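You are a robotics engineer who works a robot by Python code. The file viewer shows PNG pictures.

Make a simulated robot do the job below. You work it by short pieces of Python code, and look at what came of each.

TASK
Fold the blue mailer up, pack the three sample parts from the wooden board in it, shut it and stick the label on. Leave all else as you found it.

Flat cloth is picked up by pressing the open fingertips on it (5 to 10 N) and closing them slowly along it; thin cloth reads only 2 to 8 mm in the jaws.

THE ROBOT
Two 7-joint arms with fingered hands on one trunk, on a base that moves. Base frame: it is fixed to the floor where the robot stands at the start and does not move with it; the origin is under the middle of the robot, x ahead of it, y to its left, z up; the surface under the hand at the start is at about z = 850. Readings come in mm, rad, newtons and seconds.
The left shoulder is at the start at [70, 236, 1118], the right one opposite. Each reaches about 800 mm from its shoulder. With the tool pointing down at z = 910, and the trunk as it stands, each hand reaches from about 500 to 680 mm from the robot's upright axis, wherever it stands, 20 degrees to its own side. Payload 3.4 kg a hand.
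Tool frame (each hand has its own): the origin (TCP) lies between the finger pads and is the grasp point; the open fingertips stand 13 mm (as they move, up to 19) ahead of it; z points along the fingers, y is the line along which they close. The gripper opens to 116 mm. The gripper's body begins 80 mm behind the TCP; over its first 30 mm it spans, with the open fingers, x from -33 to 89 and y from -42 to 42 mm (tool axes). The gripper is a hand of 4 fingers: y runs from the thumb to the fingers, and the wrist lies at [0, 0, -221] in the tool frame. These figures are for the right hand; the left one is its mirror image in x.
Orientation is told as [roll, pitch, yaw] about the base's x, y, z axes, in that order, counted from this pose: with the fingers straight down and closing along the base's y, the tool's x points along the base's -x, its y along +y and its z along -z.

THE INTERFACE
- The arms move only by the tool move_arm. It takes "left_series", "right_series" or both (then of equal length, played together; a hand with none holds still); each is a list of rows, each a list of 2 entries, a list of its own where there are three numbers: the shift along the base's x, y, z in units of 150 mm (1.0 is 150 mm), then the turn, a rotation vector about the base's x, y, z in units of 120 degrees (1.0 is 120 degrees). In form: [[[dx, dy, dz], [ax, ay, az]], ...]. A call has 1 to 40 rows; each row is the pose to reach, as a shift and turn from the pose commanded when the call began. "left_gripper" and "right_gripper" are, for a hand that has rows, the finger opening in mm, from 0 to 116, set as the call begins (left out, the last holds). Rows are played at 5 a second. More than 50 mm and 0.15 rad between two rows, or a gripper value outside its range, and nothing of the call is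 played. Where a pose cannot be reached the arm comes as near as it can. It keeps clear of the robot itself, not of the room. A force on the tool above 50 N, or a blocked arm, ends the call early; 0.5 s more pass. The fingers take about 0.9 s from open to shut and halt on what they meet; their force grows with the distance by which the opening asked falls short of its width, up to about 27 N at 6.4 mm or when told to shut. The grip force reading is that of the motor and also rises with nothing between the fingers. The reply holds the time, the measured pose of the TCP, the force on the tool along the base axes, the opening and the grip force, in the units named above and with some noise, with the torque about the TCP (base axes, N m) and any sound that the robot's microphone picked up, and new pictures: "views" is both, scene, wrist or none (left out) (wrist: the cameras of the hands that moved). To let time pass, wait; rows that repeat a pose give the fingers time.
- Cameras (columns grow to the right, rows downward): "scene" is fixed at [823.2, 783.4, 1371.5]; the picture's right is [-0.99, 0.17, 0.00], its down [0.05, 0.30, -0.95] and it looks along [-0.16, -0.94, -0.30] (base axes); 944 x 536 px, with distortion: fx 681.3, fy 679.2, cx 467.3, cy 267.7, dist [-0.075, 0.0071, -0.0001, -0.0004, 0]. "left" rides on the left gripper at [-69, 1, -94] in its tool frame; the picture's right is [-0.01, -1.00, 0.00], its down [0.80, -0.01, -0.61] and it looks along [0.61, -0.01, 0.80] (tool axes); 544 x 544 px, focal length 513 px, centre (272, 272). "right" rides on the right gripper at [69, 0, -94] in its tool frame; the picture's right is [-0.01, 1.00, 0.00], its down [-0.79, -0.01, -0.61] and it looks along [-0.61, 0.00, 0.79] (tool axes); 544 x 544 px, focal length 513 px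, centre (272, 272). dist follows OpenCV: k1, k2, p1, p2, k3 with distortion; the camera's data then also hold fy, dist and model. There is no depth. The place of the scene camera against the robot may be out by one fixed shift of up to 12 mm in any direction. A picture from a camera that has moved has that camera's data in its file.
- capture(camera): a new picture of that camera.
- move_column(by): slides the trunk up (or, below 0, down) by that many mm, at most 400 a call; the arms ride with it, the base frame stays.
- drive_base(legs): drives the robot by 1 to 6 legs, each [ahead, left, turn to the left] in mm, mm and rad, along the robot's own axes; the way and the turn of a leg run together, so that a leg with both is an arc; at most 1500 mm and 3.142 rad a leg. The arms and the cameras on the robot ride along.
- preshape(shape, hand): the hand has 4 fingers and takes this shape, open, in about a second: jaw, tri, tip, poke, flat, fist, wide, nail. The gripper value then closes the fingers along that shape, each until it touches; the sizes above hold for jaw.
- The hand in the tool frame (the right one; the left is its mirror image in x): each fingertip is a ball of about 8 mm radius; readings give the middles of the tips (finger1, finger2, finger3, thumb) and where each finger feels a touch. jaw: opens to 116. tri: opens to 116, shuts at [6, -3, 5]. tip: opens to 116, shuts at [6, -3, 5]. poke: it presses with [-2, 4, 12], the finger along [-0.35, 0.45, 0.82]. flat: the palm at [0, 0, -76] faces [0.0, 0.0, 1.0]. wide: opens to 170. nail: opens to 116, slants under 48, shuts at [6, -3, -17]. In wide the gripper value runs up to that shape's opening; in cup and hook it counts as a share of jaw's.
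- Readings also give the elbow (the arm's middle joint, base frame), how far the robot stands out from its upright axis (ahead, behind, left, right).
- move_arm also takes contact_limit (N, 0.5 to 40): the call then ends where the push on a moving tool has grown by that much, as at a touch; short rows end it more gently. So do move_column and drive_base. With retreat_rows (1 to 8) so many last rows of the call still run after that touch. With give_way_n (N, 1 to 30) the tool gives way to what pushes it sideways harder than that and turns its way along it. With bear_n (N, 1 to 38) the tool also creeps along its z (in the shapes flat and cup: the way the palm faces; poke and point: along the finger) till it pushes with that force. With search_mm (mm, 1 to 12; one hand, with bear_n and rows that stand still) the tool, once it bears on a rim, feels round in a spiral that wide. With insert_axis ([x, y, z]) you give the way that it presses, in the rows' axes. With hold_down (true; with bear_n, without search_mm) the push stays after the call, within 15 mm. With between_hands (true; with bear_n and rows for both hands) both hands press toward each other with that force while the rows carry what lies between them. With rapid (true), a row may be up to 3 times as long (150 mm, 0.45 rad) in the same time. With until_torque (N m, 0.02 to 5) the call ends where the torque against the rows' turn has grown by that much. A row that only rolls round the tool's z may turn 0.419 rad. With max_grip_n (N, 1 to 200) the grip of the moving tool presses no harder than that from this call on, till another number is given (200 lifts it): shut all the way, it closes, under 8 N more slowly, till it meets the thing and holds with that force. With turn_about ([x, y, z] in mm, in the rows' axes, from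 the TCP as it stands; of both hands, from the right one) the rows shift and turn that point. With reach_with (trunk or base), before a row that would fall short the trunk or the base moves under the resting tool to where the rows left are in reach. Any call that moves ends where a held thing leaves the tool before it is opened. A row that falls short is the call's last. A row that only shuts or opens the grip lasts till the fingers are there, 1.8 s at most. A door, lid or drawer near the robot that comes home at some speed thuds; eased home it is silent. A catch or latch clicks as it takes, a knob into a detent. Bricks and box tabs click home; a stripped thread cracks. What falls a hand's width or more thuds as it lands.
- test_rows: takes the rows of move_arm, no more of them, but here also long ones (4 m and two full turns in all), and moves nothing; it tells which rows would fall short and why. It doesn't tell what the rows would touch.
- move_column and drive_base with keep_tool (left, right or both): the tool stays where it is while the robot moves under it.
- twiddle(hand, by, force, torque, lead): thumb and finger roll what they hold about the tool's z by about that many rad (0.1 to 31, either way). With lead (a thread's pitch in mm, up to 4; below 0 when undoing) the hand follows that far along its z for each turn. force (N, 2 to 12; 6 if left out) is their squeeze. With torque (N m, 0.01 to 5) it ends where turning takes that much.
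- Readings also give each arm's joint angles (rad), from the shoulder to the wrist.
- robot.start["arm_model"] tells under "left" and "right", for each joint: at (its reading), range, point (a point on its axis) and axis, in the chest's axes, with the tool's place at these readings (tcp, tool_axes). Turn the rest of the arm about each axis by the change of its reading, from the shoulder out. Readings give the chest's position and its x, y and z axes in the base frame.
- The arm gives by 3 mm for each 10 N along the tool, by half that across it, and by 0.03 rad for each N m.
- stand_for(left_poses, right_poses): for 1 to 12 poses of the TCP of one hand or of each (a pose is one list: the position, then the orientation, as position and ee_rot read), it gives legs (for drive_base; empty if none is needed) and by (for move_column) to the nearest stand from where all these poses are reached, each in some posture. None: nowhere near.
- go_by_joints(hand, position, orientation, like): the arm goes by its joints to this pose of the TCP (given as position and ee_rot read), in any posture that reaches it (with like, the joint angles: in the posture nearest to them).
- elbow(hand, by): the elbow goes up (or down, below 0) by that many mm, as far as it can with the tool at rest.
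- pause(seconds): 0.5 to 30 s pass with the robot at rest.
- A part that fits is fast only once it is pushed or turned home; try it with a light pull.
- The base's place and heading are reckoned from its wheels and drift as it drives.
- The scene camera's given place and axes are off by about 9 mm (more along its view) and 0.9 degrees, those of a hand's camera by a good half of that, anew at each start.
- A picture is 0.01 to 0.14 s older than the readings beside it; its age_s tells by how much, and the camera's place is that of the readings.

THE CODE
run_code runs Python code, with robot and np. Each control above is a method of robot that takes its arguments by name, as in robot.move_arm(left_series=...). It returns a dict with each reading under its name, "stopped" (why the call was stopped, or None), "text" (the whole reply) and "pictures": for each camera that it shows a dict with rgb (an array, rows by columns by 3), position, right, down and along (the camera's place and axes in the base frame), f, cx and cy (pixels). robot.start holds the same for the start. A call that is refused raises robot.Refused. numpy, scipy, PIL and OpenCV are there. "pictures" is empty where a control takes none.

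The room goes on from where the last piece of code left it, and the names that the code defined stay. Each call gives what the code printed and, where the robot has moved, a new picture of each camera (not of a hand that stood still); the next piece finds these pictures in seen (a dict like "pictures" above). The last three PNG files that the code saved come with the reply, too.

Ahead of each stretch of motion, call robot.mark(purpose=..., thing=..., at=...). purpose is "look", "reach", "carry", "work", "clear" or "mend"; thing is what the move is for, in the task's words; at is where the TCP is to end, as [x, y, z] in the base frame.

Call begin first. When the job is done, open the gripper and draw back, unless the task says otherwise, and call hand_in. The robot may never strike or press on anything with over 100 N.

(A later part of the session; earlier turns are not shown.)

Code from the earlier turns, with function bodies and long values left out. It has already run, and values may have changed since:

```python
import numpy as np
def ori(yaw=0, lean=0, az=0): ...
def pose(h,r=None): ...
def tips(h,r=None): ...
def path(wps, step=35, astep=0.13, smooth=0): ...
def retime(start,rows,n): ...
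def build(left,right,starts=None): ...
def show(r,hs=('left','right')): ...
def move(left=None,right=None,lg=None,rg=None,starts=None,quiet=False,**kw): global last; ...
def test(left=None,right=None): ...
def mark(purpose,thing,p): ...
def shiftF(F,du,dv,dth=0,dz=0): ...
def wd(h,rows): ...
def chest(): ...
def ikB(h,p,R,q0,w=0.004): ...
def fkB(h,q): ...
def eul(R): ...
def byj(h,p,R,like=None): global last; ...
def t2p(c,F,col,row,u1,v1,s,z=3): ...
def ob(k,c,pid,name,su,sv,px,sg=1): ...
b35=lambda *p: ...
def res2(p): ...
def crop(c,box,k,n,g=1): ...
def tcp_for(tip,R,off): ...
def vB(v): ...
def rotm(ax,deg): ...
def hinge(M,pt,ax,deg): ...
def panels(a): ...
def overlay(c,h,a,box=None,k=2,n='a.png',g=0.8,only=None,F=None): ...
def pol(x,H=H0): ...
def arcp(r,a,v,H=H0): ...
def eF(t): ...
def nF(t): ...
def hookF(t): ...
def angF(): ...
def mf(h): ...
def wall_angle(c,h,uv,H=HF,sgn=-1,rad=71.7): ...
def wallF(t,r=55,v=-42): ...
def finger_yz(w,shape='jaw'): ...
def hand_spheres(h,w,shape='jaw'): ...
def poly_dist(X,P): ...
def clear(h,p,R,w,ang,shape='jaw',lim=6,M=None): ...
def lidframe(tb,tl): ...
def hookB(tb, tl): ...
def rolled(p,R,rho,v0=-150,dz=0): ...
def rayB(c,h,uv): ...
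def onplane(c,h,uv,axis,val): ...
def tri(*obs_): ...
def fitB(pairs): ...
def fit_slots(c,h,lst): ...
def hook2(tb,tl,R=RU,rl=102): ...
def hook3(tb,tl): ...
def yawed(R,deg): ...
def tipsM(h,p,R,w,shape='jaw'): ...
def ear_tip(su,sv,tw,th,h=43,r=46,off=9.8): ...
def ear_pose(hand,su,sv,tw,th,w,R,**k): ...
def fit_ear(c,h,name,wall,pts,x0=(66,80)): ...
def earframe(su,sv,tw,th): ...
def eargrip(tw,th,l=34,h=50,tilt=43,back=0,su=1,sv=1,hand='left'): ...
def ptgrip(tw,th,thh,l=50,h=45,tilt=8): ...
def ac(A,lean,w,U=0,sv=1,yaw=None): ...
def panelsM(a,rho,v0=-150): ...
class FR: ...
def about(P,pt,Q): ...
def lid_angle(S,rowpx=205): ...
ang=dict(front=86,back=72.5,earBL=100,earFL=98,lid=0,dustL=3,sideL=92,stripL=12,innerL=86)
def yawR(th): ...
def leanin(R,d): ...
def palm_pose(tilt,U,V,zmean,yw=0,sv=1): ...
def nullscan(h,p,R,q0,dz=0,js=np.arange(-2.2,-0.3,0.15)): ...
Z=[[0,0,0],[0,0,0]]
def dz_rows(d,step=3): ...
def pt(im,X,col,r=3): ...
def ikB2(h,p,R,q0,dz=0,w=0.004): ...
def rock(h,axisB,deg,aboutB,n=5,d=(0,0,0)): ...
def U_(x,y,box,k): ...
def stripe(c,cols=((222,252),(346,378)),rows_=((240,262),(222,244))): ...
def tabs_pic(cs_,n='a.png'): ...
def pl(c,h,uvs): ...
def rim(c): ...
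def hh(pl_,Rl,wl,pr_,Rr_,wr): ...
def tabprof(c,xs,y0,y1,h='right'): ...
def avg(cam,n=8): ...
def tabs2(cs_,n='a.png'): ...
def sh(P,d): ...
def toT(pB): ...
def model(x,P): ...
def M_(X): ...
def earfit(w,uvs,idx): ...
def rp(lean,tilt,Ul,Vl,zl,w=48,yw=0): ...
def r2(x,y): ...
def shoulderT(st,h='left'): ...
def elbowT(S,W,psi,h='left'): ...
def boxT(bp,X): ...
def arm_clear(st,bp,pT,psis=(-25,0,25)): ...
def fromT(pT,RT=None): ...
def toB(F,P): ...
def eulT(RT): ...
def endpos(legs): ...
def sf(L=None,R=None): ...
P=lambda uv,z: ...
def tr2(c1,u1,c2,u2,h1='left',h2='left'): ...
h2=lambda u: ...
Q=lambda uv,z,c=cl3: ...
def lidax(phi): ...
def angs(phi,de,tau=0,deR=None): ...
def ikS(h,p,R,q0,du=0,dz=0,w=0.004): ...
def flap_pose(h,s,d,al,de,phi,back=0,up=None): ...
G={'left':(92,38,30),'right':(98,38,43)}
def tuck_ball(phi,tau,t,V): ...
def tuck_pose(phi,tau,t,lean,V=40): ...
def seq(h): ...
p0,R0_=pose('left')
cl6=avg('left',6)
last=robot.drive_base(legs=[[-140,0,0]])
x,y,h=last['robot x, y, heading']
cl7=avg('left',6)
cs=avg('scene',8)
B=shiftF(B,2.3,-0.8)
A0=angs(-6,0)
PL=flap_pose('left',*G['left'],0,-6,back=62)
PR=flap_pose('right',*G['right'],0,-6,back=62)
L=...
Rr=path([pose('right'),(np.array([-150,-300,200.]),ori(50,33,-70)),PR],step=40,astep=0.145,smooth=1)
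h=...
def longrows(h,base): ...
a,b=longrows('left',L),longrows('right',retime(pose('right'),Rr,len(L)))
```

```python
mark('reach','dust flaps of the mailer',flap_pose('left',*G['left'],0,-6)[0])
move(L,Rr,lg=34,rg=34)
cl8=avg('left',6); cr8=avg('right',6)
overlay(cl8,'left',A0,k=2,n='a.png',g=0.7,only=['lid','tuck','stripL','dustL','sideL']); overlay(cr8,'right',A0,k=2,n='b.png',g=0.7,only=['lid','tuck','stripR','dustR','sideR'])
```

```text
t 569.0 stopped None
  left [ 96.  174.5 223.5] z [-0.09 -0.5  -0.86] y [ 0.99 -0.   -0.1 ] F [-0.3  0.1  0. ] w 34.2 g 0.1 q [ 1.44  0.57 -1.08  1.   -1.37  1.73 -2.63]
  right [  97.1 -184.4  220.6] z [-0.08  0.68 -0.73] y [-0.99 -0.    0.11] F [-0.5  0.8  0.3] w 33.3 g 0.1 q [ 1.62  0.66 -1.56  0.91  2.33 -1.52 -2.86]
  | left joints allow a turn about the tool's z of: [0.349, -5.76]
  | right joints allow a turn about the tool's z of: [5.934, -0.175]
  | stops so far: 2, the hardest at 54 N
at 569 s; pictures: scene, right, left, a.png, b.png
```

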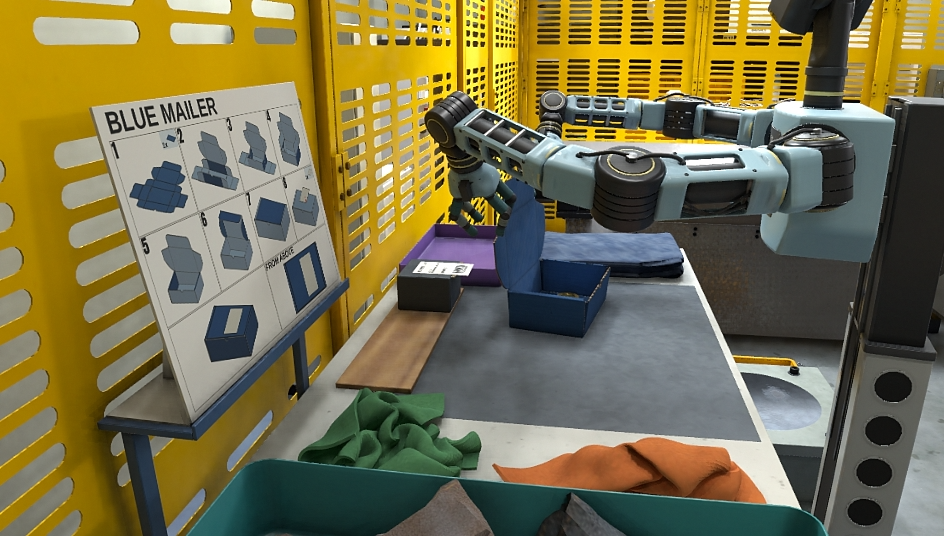

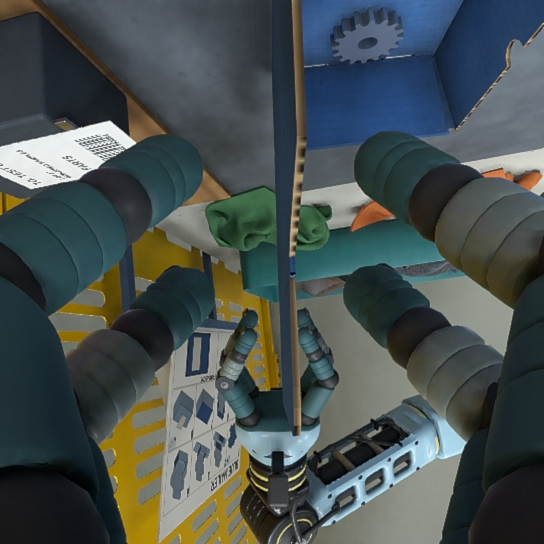

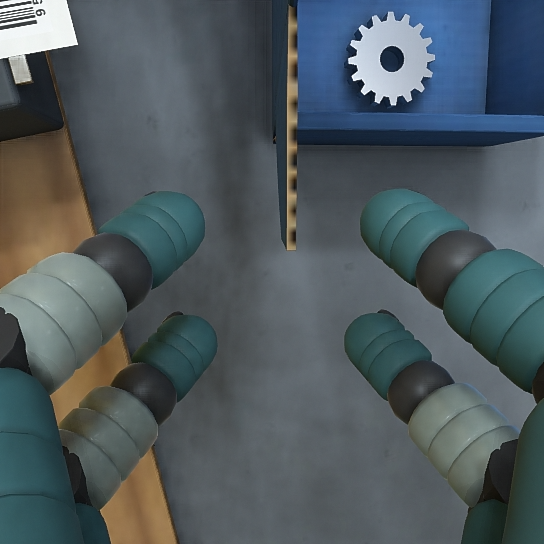

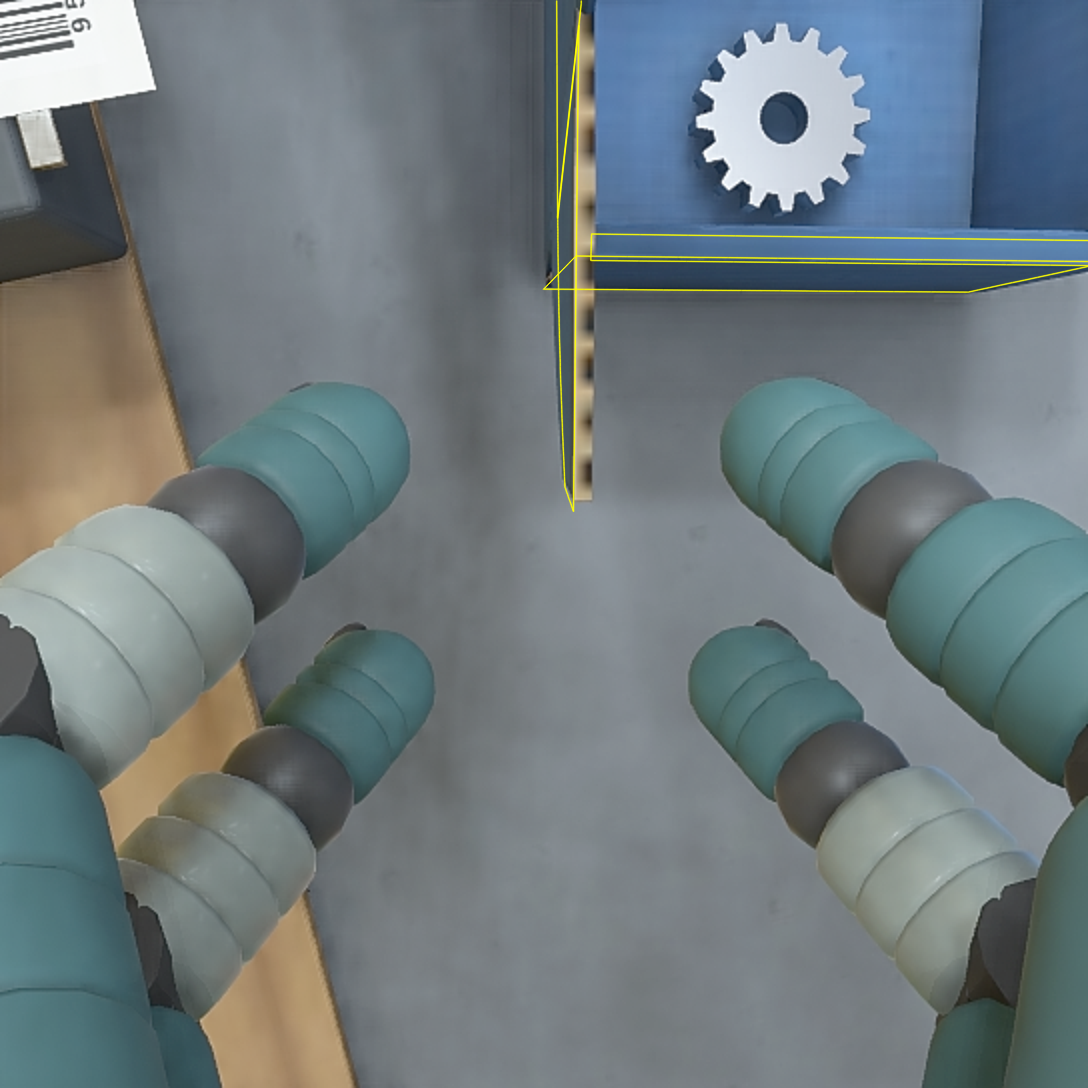

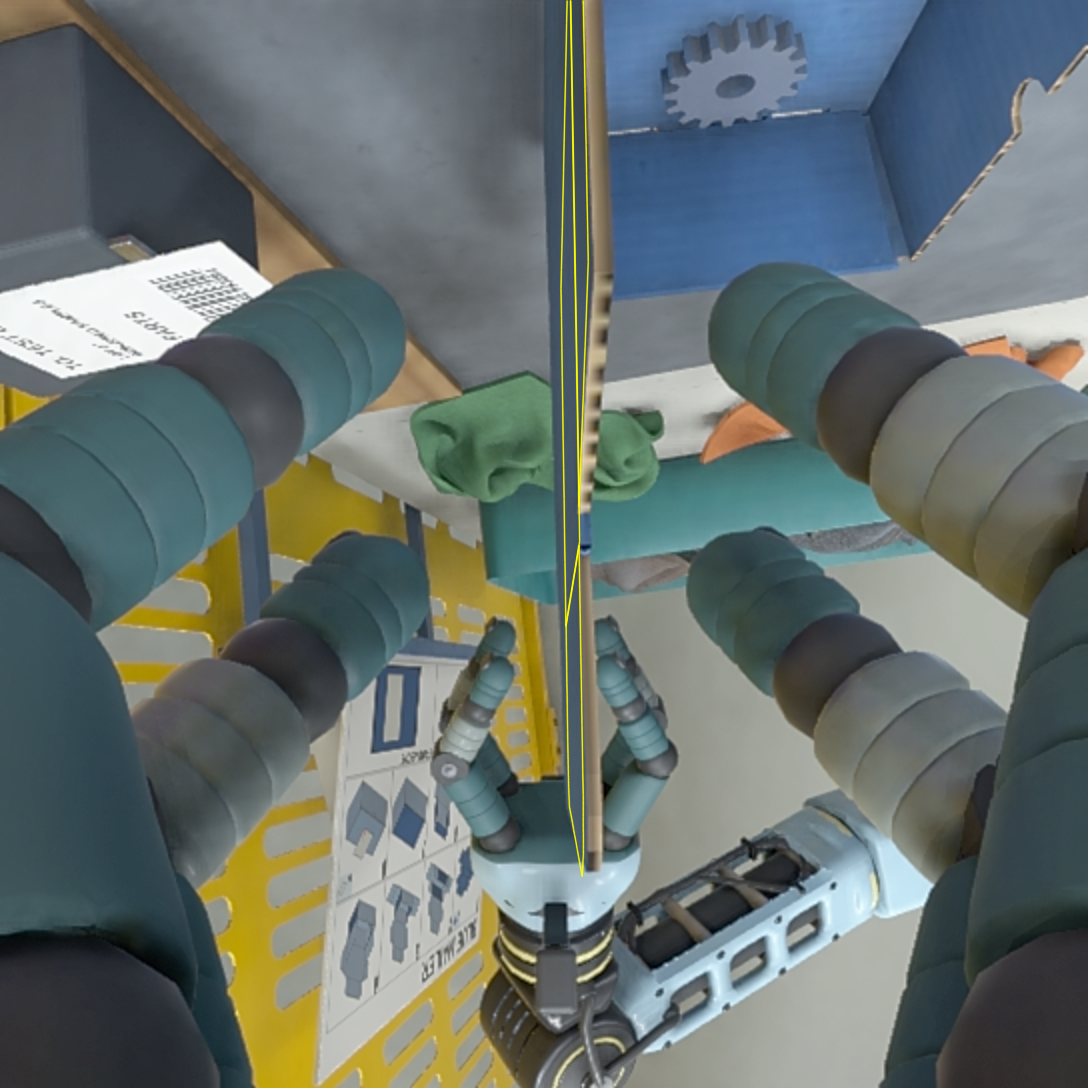

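```python
for z in (184,186,188):
    print(z,'L corner',onplane(cl8,'left',h2([[583,500]]),2,z).round(1),'R corner',onplane(cr8,'right',h2([[604,274]]),2,z).round(1))
print('R corner at V',onplane(cr8,'right',h2([[604,274]]),1,-166.7).round(1))
print('R hinge top',onplane(cr8,'right',h2([[587,514],[586,549]]),1,-102.6).round(1),'tuck tip',onplane(cr8,'right',h2([[595,868]]),1,-88).round(1))
print('L hinge top',onplane(cl8,'left',h2([[588,12]]),2,208).round(1))
print('strip L',onplane(cl8,'left',h2([[700,226],[1080,231],[700,259],[1080,263]]),2,77).round(1))
print('foot L',onplane(cl8,'left',h2([[700,289],[968,291],[548,286]]),2,1).round(1)); print('front foot',onplane(cl8,'left',h2([[982,5],[972,225]]),2,3).round(1))
print('by right cam: inner L foot',onplane(cr8,'right',h2([[866,111],[612,133]]),2,3).round(1),'strip',onplane(cr8,'right',h2([[615,300],[897,267]]),2,77).round(1))
for k in('dustL','dustR'): print(panels(A0)[k][-2:].round(1))
print(flap_pose('left',111,64,0,0,-6,back=-5)[0].round(1))
```

```text
184 L corner [[ 87.5 165.  184. ]] R corner [[  86.6 -163.3  184. ]]
186 L corner [[ 87.8 164.8 186. ]] R corner [[  87.1 -167.9  186. ]]
188 L corner [[ 88.1 164.6 188. ]] R corner [[  87.6 -172.5  188. ]]
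R corner at V [[  87.  -166.7  185.5]]
R hinge top [[  89.9 -102.6  207.4]
 [  90.9 -102.6  214.3]] tuck tip [[ 96.3 -88.  277.1]]
L hinge top [[ 90.4 101.9 208. ]]
strip L [[ 41.  105.   77. ]
 [-62.8 104.9  77. ]
 [ 40.9 113.2  77. ]
 [-63.4 113.2  77. ]]
foot L [[ 20.6 112.2   1. ]
 [-73.2 112.2   1. ]
 [ 71.3 111.5   1. ]]
front foot [[-72.2  20.8   3. ]
 [-72.5  90.7   3. ]]
by right cam: inner L foot [[-66.  111.9   3. ]
 [ 46.6 106.8   3. ]] strip [[ 54.5 110.9  77. ]
 [-66.3 109.8  77. ]]
[[ 89.  166.7 183.3]
 [ 91.3 102.6 205.5]]
[[  89.  -166.7  183.3]
 [  91.3 -102.6  205.5]]
[ 90.  166.6 184.4]
at 569 s; pictures: none, as the robot has not moved
```

```python
B=shiftF(B,-1.0,-0.9); HG=np.array([78.4,0,74.7]); PH0=-5.3
L=[flap_pose('left',*G['left'],0,PH0,back=b) for b in (42,20,6,0)]; Rr=[flap_pose('right',*G['right'],0,PH0,back=b) for b in (42,20,6,0)]
move(L,Rr,lg=20,rg=20)
last=robot.move_arm(left_series=[Z,Z],right_series=[Z,Z],left_gripper=0,right_gripper=0,max_grip_n=12); show(last)
for h in('left','right'): print(h,np.round(tips(h),1).tolist(), flap_pose(h,*G[h],0,PH0)[0].round(1))
```

```text
t 571.1 stopped None
  left [ 86.5 143.5 170.5] z [-0.08 -0.5  -0.86] y [ 1.   -0.   -0.09] F [0.4 0.3 0.4] w 20.2 g 0.1 q [ 1.32  0.59 -1.1   1.14 -1.4   1.59 -2.58]
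  right [  87.4 -144.3  173.9] z [-0.06  0.68 -0.73] y [-1.    0.01  0.09] F [-0.1  0.   0.1] w 20.5 g 0.1 q [ 1.53  0.69 -1.56  1.1   2.28 -1.34 -2.8 ]
  | left joints allow a turn about the tool's z of: [0.349, -5.585]
  | right joints allow a turn about the tool's z of: [5.934, -0.175]
  | stops so far: 2, the hardest at 54 N
t 572.6 stopped None
  left [ 85.9 144.4 170.1] z [-0.08 -0.5  -0.86] y [ 1.   0.  -0.1] F [ 0.6 -0.4  0.1] w 0.2 g 12.2 q [ 1.32  0.59 -1.1   1.14 -1.4   1.59 -2.58]
  right [  87.4 -143.9  173.6] z [-0.06  0.68 -0.73] y [-1.    0.01  0.09] F [-0.3  0.4 -0.3] w 0.2 g 11.9 q [ 1.53  0.69 -1.56  1.1   2.28 -1.34 -2.8 ]
  | left_mean force: [0.28, 0.04, 0.14]
  | left_touch: [[-19.0, 2.2, 4.0], [18.4, 1.4, 4.4], [19.5, -0.2, 4.1], [-18.2, -0.8, 4.1]]
  | right_mean force: [-0.07, 0.03, 0.15]
  | right_touch: [[18.8, 2.0, 5.1], [-19.0, 2.1, 4.9], [-19.2, -1.1, 4.1], [18.0, -0.8, 4.6]]
  | left joints allow a turn about the tool's z of: [0.349, -5.585]
  | right joints allow a turn about the tool's z of: [5.934, -0.175]
  | stops so far: 2, the hardest at 54 N
left [[94.3, 126.4, 175.6], [91.4, 159.3, 156.8], [78.4, 158.8, 157.3], [80.9, 126.3, 177.4]] [ 87.3 143.1 170.6]
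right [[78.2, -154.6, 157.7], [80.8, -127.0, 184.4], [94.5, -126.8, 182.9], [92.4, -154.1, 157.2]] [  87.8 -144.   175.9]
at 573 s; pictures: scene, right, left
```

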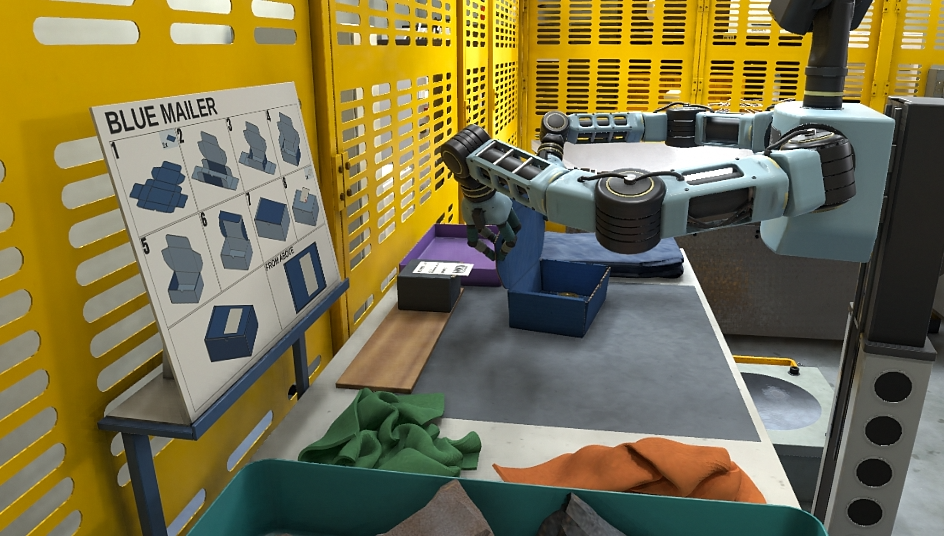

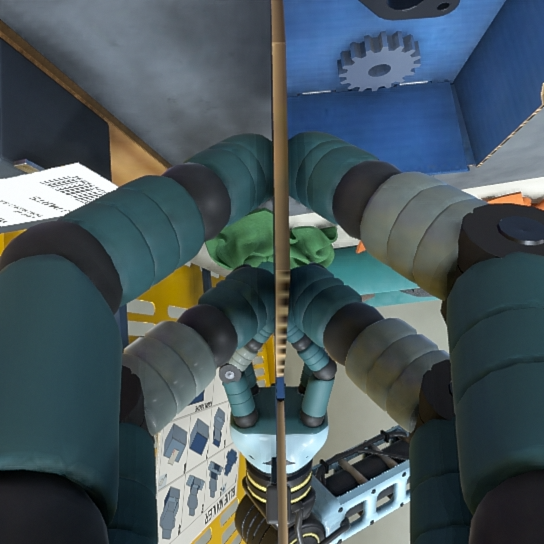

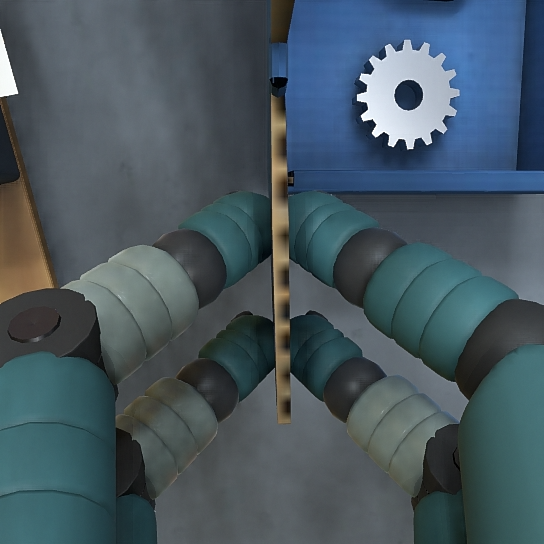

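```python
PH0=-4.9
GP={h:pose(h) for h in('left','right')}
def rot_about(P,pt,ax,deg):
    M=rotm(np.array(ax)/np.linalg.norm(ax),deg); return pt+M@(P[0]-pt),M@P[1]
def flapP(h,de,phi):
    sv=1 if h=='left' else -1
    P=rot_about(GP[h],HG+[0,sv*102.6,0],lidax(PH0)[0],sv*de)
    return rot_about(P,HG,(0,-1,0),phi-PH0)
print(flapP('left',95,36)[0].round(1),flap_pose('left',*G['left'],95,36)[0].round(1),flapP('right',95,36)[0].round(1))
des=np.r_[4,np.linspace(11.5,91,11),95]
L=[flapP('left',d,PH0) for d in des]; Rr=[flapP('right',d,PH0) for d in des]
print(hh(L[-1][0],L[-1][1],3,Rr[-1][0],Rr[-1][1],3))
mark('work','dust flaps of the mailer',L[-1][0])
move(L,Rr)
cl9=avg('left',6); cr9=avg('right',6); A1=angs(PH0,95)
overlay(cl9,'left',A1,k=2,n='a.png',g=0.7,only=['lid','tuck','stripL','dustL','sideL']); overlay(cr9,'right',A1,k=2,n='b.png',g=0.7,only=['lid','tuck','stripR','dustR','sideR'])
```

```text
[-11.5  98.3 127.6] [-10.9  99.1 128.9] [-13.3 -99.5 130.8]
(85.4, 'f3p', 'f1p')
t 576.4 stopped None
  left [ 44.8  98.1 174. ] z [ 0.42  0.04 -0.9 ] y [-0.09  1.    0.  ] F [ 0.1 -0.  -2.4] w 0.7 g 11.9 q [ 1.38  0.57 -1.29  1.85 -2.12  1.67 -0.3 ]
  right [  45.6 -100.3  179. ] z [ 0.62 -0.06 -0.79] y [ 0.09  1.   -0.  ] F [-2.1 -0.   1.7] w 0.2 g 11.8 q [ 1.92  0.59 -1.93  2.01  1.08 -1.28  0.04]
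  | left_touch: [[-18.1, 1.9, 3.9], [19.6, 2.6, 3.5], [18.9, -1.5, 3.8], [-18.5, -0.3, 3.6]]
  | right_touch: [[19.0, 1.7, 4.4], [-19.2, 1.8, 4.5], [-18.8, -0.7, 4.1], [18.2, -1.1, 4.9]]
  | left joints allow a turn about the tool's z of: [2.793, -3.665]
  | right joints allow a turn about the tool's z of: [4.189, -3.142]
  | stops so far: 2, the hardest at 54 N
at 576 s; pictures: scene, right, left, a.png, b.png
```

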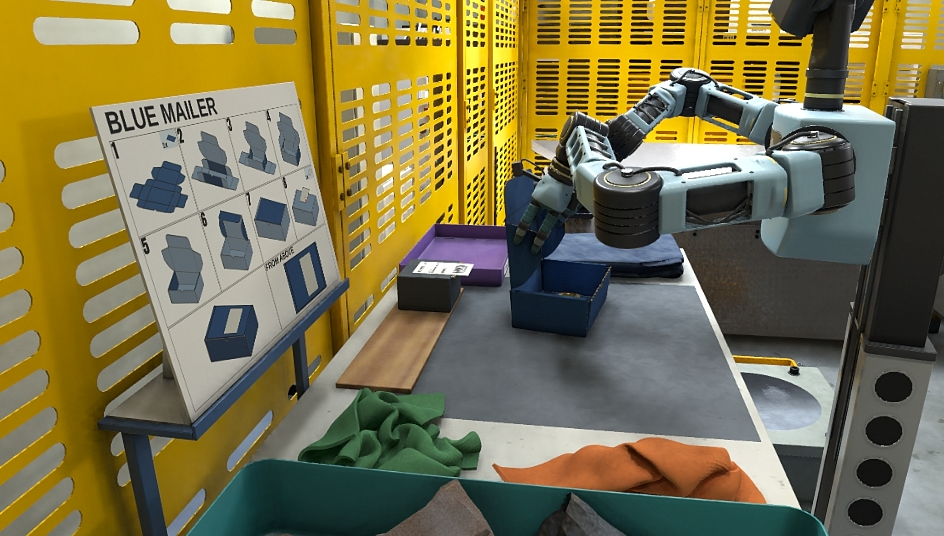

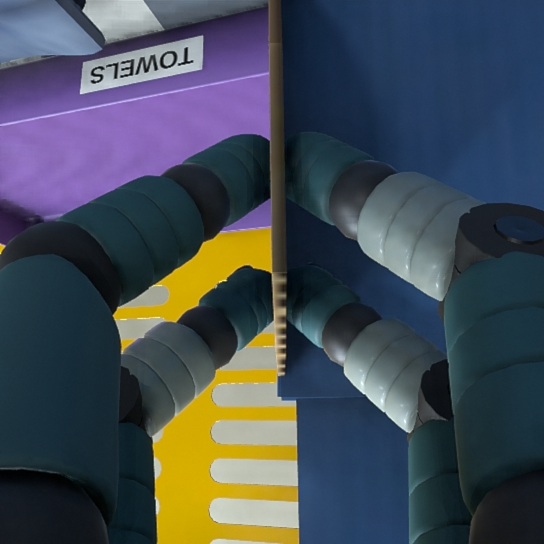

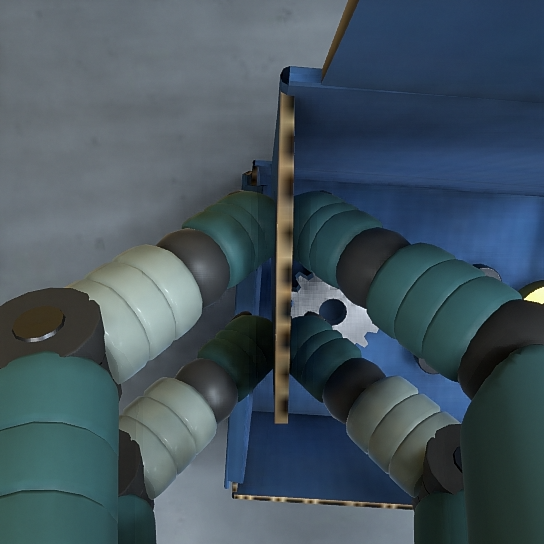

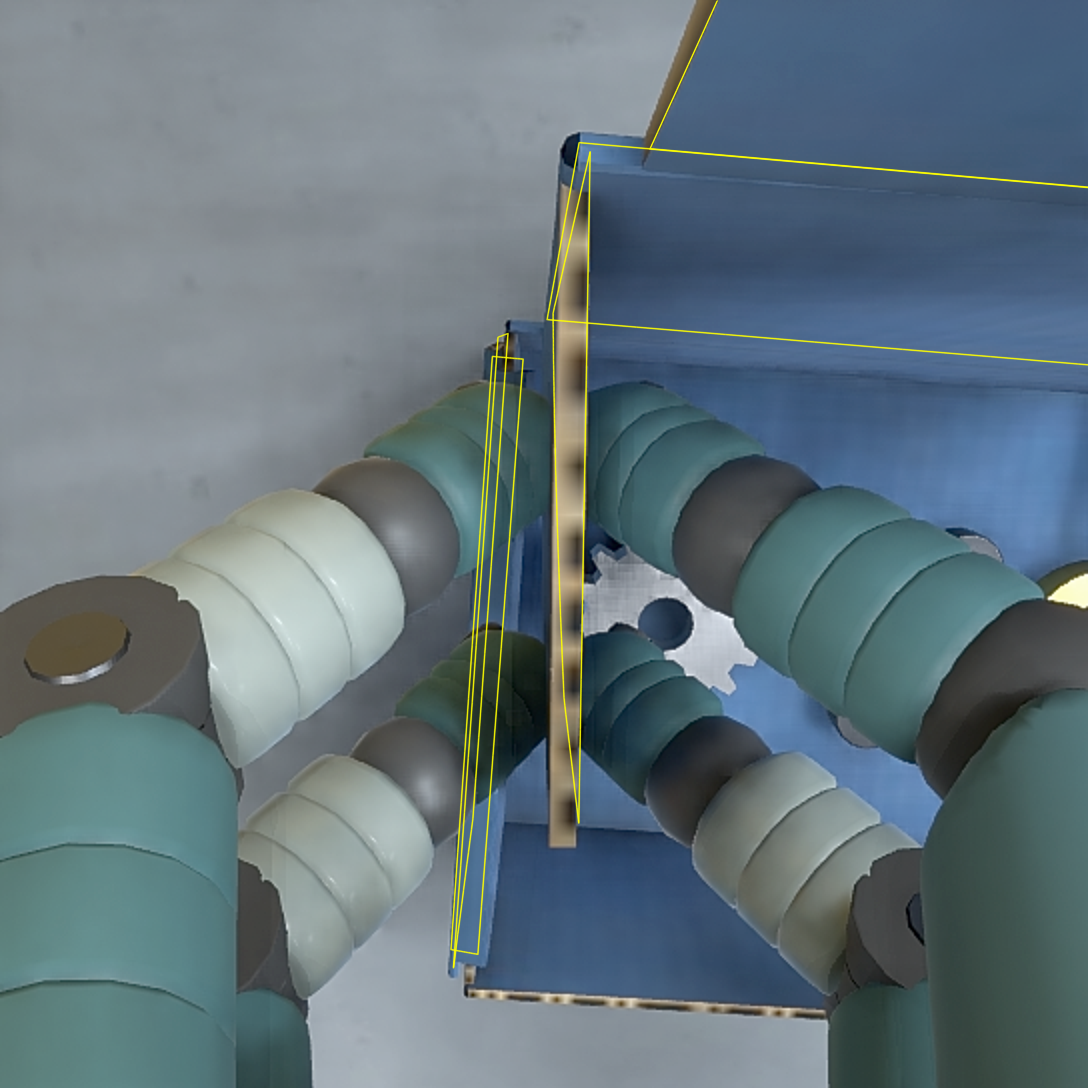

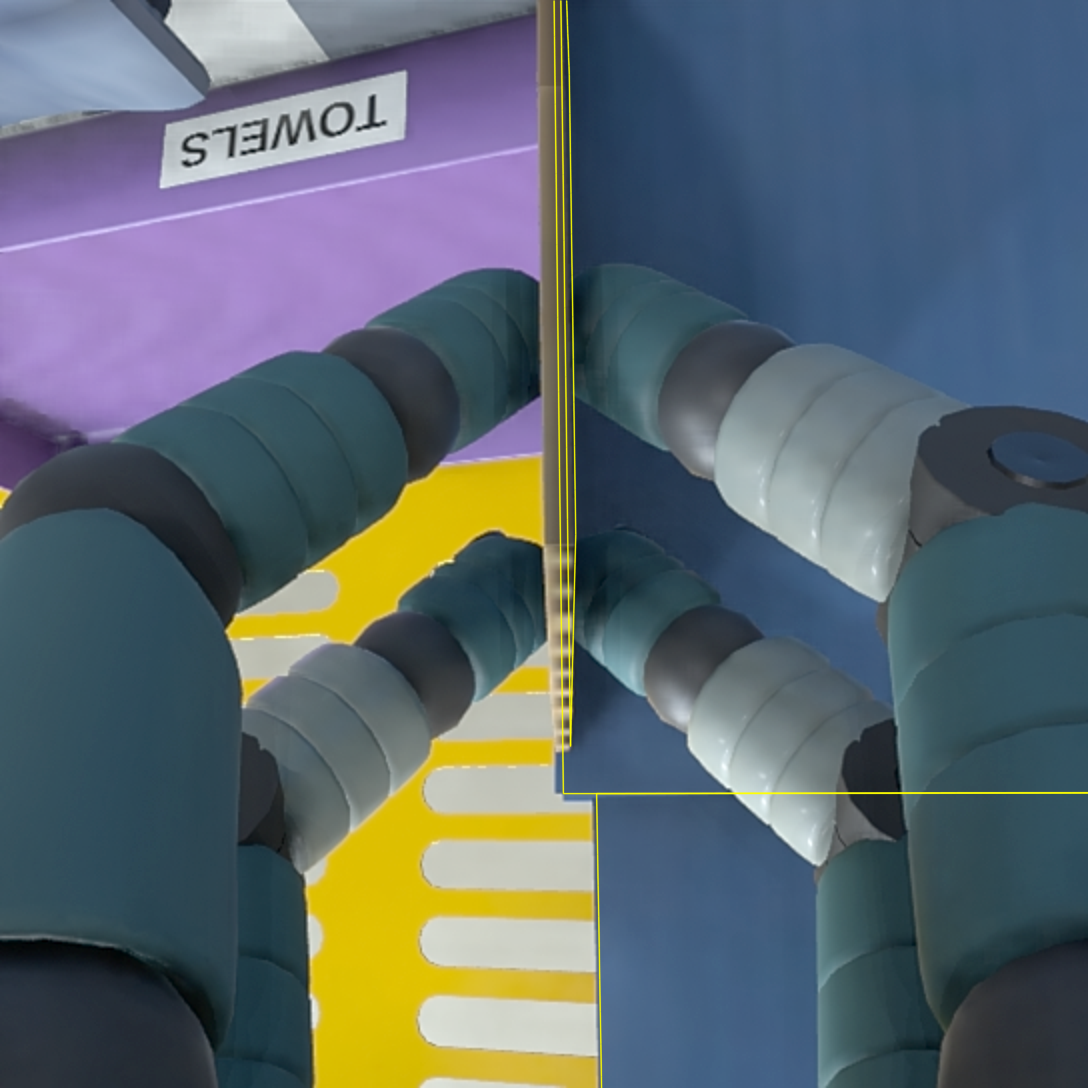

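```python
print('back top',onplane(cl9,'left',h2([[512,322],[545,324]]),2,74).round(1),'side ends',onplane(cl9,'left',h2([[487,349],[451,974],[486,965]]),2,76.5).round(1))
print('front top',onplane(cl9,'left',h2([[470,993],[820,1014]]),2,75).round(1),'front foot',onplane(cl9,'left',h2([[505,822],[660,832]]),2,3).round(1),'back foot',onplane(cl9,'left',h2([[700,368],[1080,391]]),2,3).round(1))
```

```text
back top [[ 76.2 109.7  74. ]
 [ 76.3 102.8  74. ]] side ends [[ 70.4 114.3  76.5]
 [-74.  112.7  76.5]
 [-71.  104.7  76.5]]
front top [[-79.8 107.9  75. ]
 [-79.1  24.2  75. ]] front foot [[-72.5 102.3   3. ]
 [-72.1  54.9   3. ]] back foot [[ 67.9  58.6   3. ]
 [ 70.2 -47.8   3. ]]
at 576 s; pictures: none, as the robot has not moved
```

```python
H2=np.array([77.0,0,74.5])
GQ={h:pose(h) for h in('left','right')}
dph=[3,10,17,24,31,38,42]
L=[rot_about(GQ['left'],H2,(0,-1,0),d) for d in dph]; Rr=[rot_about(GQ['right'],H2,(0,-1,0),d) for d in dph]
t=robot.test_rows(**build(L,Rr)); print(t['text'].split('\n')[0])
if t['text'].startswith('every row'):
    mark('work','lid and dust flaps of the mailer',L[-1][0])
    move(L,Rr); print(L[-1][0].round(1),Rr[-1][0].round(1),B.b(last['left_elbow']).round(),B.b(last['right_elbow']).round())
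    cl9=avg('left',6); cr9=avg('right',6); A1=angs(37,95); A1.update(back=86,lid=41)
    overlay(cl9,'left',A1,k=2,n='a.png',g=0.6,only=['lid','stripL','dustL']); overlay(cr9,'right',A1,k=2,n='b.png',g=0.6,only=['lid','stripR','dustR'])
    cs=avg('scene',8); crop(cs,(470,170,670,350),5,'c.png',0.6)
```

```text
every row is in reach
t 578.5 stopped None
  left [-14.5  97.1 127.4] z [ 0.92  0.03 -0.39] y [-0.06  1.   -0.06] F [-1.4 -1.1  1.9] w 1.5 g 12.7 q [ 1.87  0.36 -2.36  2.33 -2.85  1.62  0.84]
  right [-15.5 -99.8 129.8] z [ 0.98 -0.06 -0.18] y [0.07 1.   0.06] F [ 0.6 -1.5  2.3] w 0.2 g 11.6 q [ 1.63  0.4  -2.33  2.26 -0.06 -1.85  0.74]
  | left_touch: [[-17.9, 0.3, 3.7], [19.3, 1.9, 3.6], [18.6, -1.1, 3.9], [-19.2, -2.2, 4.1]]
  | right_touch: [[18.4, 2.1, 5.0], [-18.5, 0.5, 4.7], [-18.5, -1.6, 3.9], [17.2, -0.9, 4.1]]
  | left joints allow a turn about the tool's z of: [4.189, -2.094]
  | right joints allow a turn about the tool's z of: [3.84, -4.014]
  | stops so far: 2, the hardest at 54 N
[-13.5  98.1 126.9] [ -16.3 -100.3  131.1] [-158.  315.  411.] [-163. -323.  345.]
at 578 s; pictures: scene, right, left, a.png, b.png, c.png
```

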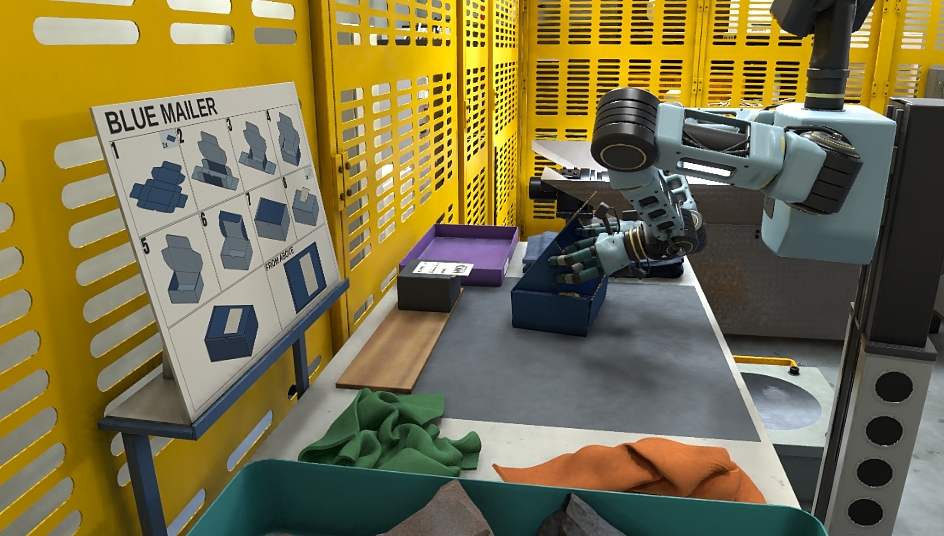

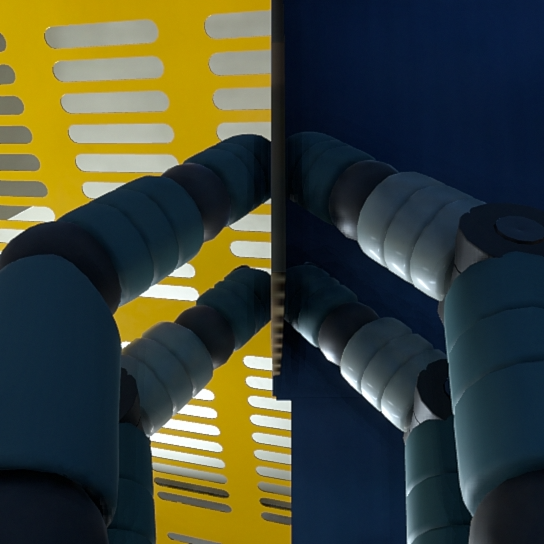

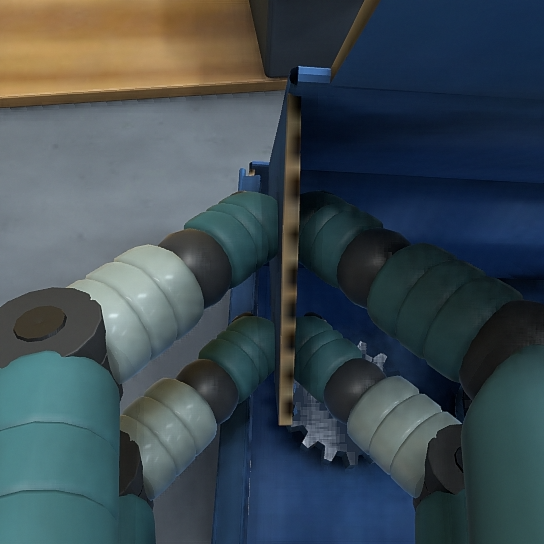

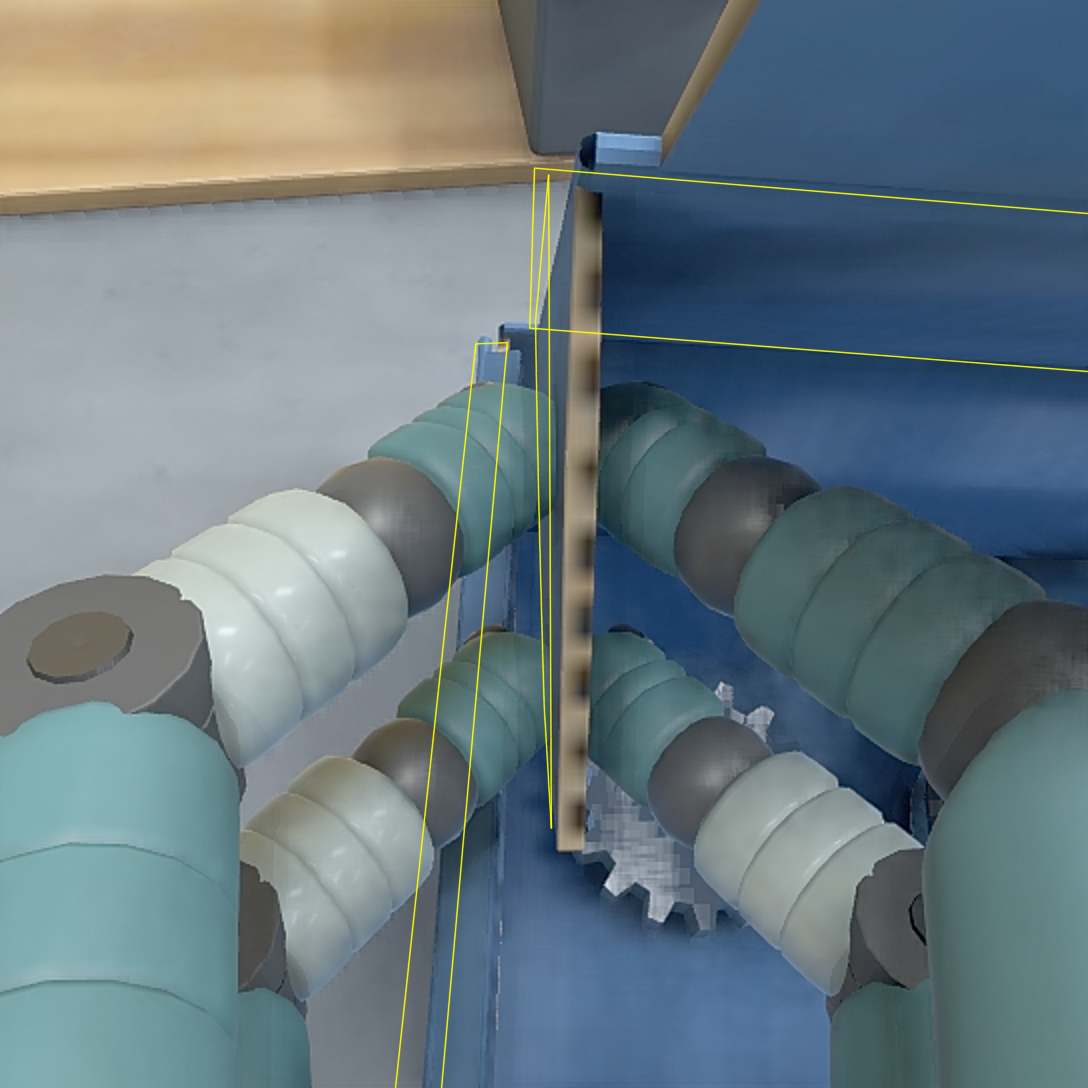

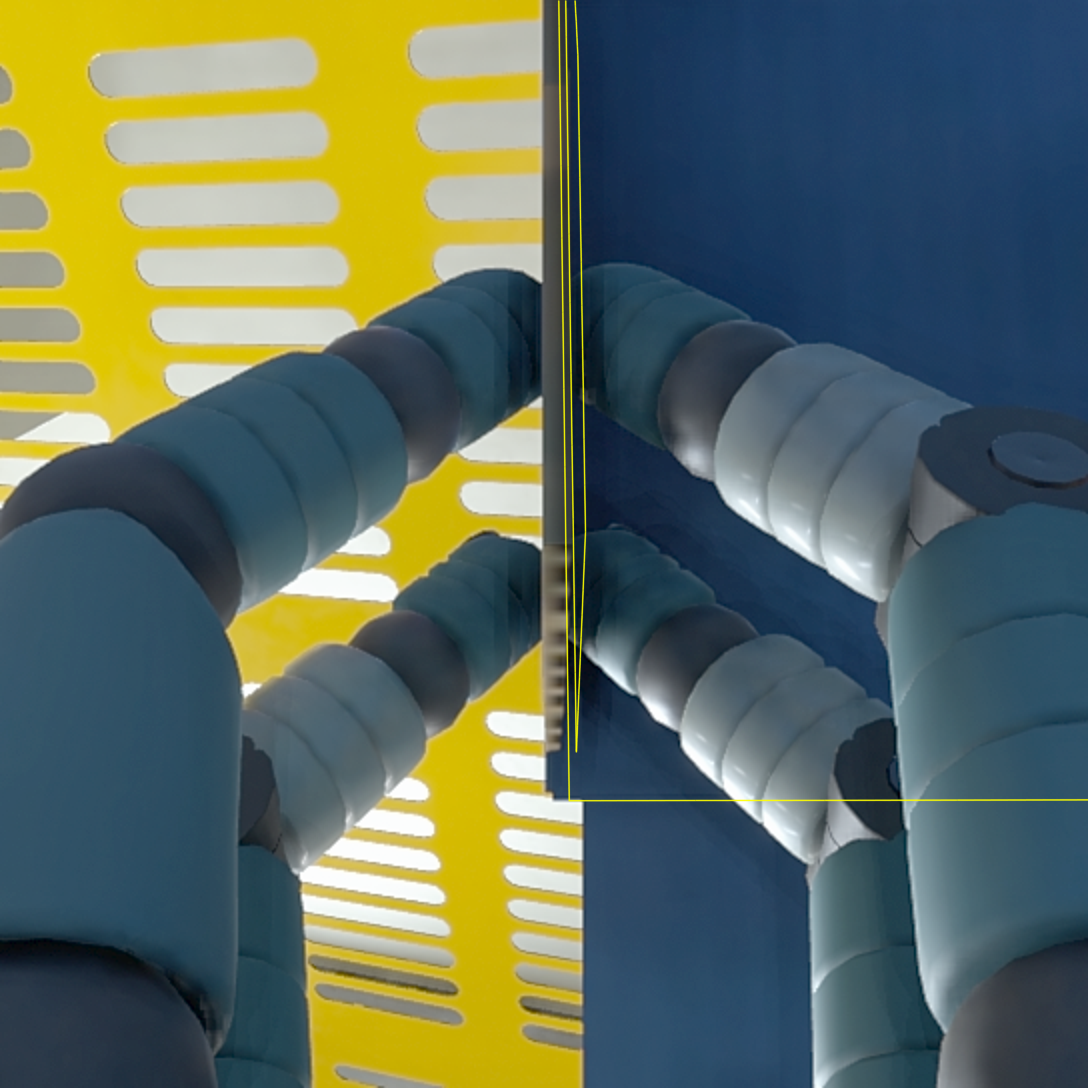

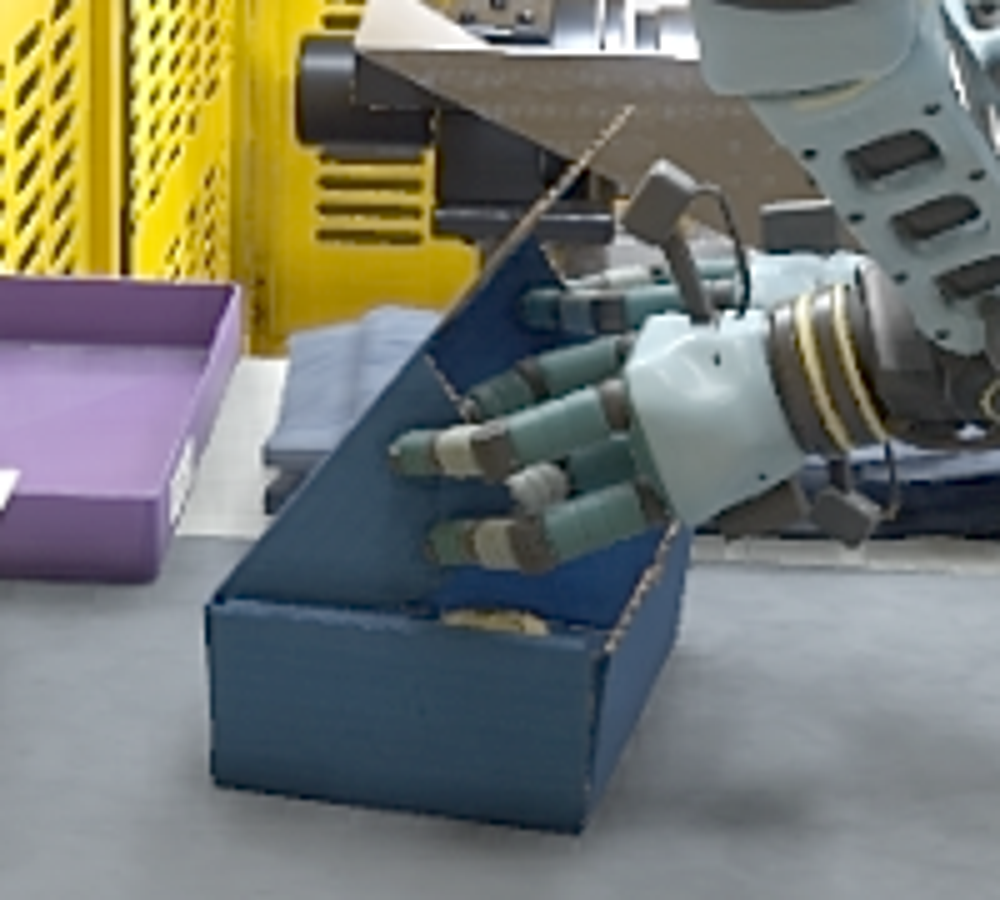

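```python
X=onplane(cl9,'left',h2([[480,340],[441,830],[426,1080],[519,352],[499,850],[493,1080]]),2,76.5); print(X.round(1))
print('back top',onplane(cl9,'left',h2([[503,327],[535,328]]),2,74).round(1))
for V in (99,100,101): print('lid corner',onplane(cl9,'left',h2([[590,150],[588,192]]),1,V).round(1))
for z in(183,186,189): print('lid corner',onplane(cl9,'left',h2([[590,150]]),2,z).round(1),'flap corner',onplane(cl9,'left',h2([[570,851]]),2,z-62).round(1))
print('R lid corner',onplane(cr9,'right',h2([[550,796]]),2,186).round(1), onplane(cr9,'right',h2([[556,546]]),2,124).round(1))
print(np.round(tips('left'),1).tolist(),np.round(tips('right'),1).tolist())
```

```text
[[ 68.  112.3  76.5]
 [-30.1 110.4  76.5]
 [-64.2 109.   76.5]
 [ 65.7 104.3  76.5]
 [-32.5 101.3  76.5]
 [-63.7  99.8  76.5]]
back top [[ 74.1 108.   74. ]
 [ 74.5 101.4  74. ]]
lid corner [[-15.   99.  191.7]
 [-18.5  99.  191.4]]
lid corner [[-34.4 100.  207.4]
 [-36.7 100.  207.2]]
lid corner [[-53.8 101.  223.1]
 [-54.9 101.  223. ]]
lid corner [[ -4.3  98.4 183. ]] flap corner [[-42.5  93.6 121. ]]
lid corner [[ -8.   98.6 186. ]] flap corner [[-43.3  93.8 124. ]]
lid corner [[-11.7  98.8 189. ]] flap corner [[-44.  94. 127.]]
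R lid corner [[  -5.5 -105.7  186. ]] [[-41.9 -98.6 124. ]]
[[-3.7, 105.7, 142.8], [-18.9, 102.4, 108.0], [-17.4, 89.5, 108.4], [-3.9, 91.9, 143.5]] [[-14.8, -91.7, 111.0], [-6.5, -95.5, 147.6], [-9.1, -108.7, 147.2], [-14.6, -105.3, 110.6]]
at 578 s; pictures: none, as the robot has not moved
```

```python
B=shiftF(B,-1.5,-2.4,1.3); HG=np.array([77.6,0,74.3]); PH=36.6
def angs(phi,de,tau=0,deR=None):
    a=dict(ang); a.update(back=85.7,front=85,lid=phi+4.3,dustL=de,dustR=de if deR is None else deR,tuck=tau); return a
A1=angs(PH,88,0,94)
p0,R0_=pose('left'); print(p0.round(1),R0_.round(2))
E0=tuck_pose(PH,0,60,20); E0=(E0[0]+np.array([0.8,0,0.6])*3,E0[1])
W=[(p0,R0_),(np.array([-46,104,141.]),ori(-3,61,180)),(np.array([-70,108,160.]),ori(-2,54,180)),(np.array([-88,98,218.]),ori(0,42,180)),(np.array([-78,60,272.]),ori(0,27,180)),(E0[0]+[-3,0,27],E0[1]),E0]
L=path(W,step=30,astep=0.13,smooth=1)
q=last['left_joint angles']
for p,R in L:
    q,e,E=ikS('left',p,R,q); print(p.round(),q.round(2),round(e,1),clear('left',p,R,18,A1,lim=9), hh(p,R,18,*pose('right'),3)[0])
test(left=L)
```

```text
[-10.7  99.7 127.4] [[-0.39 -0.03  0.92]
 [-0.07  1.    0.01]
 [-0.92 -0.06 -0.39]]
[-36. 103. 139.] [ 1.95  0.39 -2.32  2.42 -2.73  1.59  0.74] 0.0 {'f2t/dustL': 7.8, 'f1t/dustL': 8.0, 'tht/dustL': 8.1, 'f3t/dustL': 8.5} 89.6
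[-58. 105. 154.] [ 1.81  0.57 -2.08  2.49 -2.65  1.65  0.49] 3.0 {} 95.8
[-73. 104. 176.] [ 1.59  0.65 -1.73  2.49 -2.5   1.77  0.26] 10.6 {} 94.9
[-82. 100. 202.] [ 1.5   0.66 -1.48  2.49 -2.33  1.85  0.15] 6.5 {} 95.6
[-84.  90. 227.] [ 1.53  0.63 -1.35  2.45 -2.13  1.87  0.12] 0.0 {} 99.9
[-82.  75. 250.] [ 1.57  0.56 -1.26  2.31 -1.95  1.89  0.07] 0.0 {} 107.1
[-73.  59. 265.] [ 1.59  0.48 -1.21  2.14 -1.83  1.91  0.01] 0.0 {} 110.6
[-60.  45. 262.] [ 1.59  0.42 -1.2   1.99 -1.78  1.91 -0.06] 0.0 {} 102.9
[-52.  40. 241.] [ 1.55  0.41 -1.24  1.97 -1.82  1.87 -0.07] 0.0 {'f1t/tuck': 5.1, 'tht/tuck': 5.1, 'f1l/tuck': 6.5, 'thl/tuck': 6.5} 86.2
TEST left hand would fall short: row 3, 4 (row 3: joint 4 at its end (1 is at the shoulder); short by 25.0 mm and 0.087 rad; another posture of the arm reaches the last pose; with reach_with the robot looks for a place from which the rows are in reach)
left fingertips at the last pose, as now bent (base frame): [[412.0, -412.0, 1093.0], [381.0, -394.0, 1080.0], [374.0, -405.0, 1080.0], [405.0, -424.0, 1093.0]]
at 578 s; pictures: scene
```

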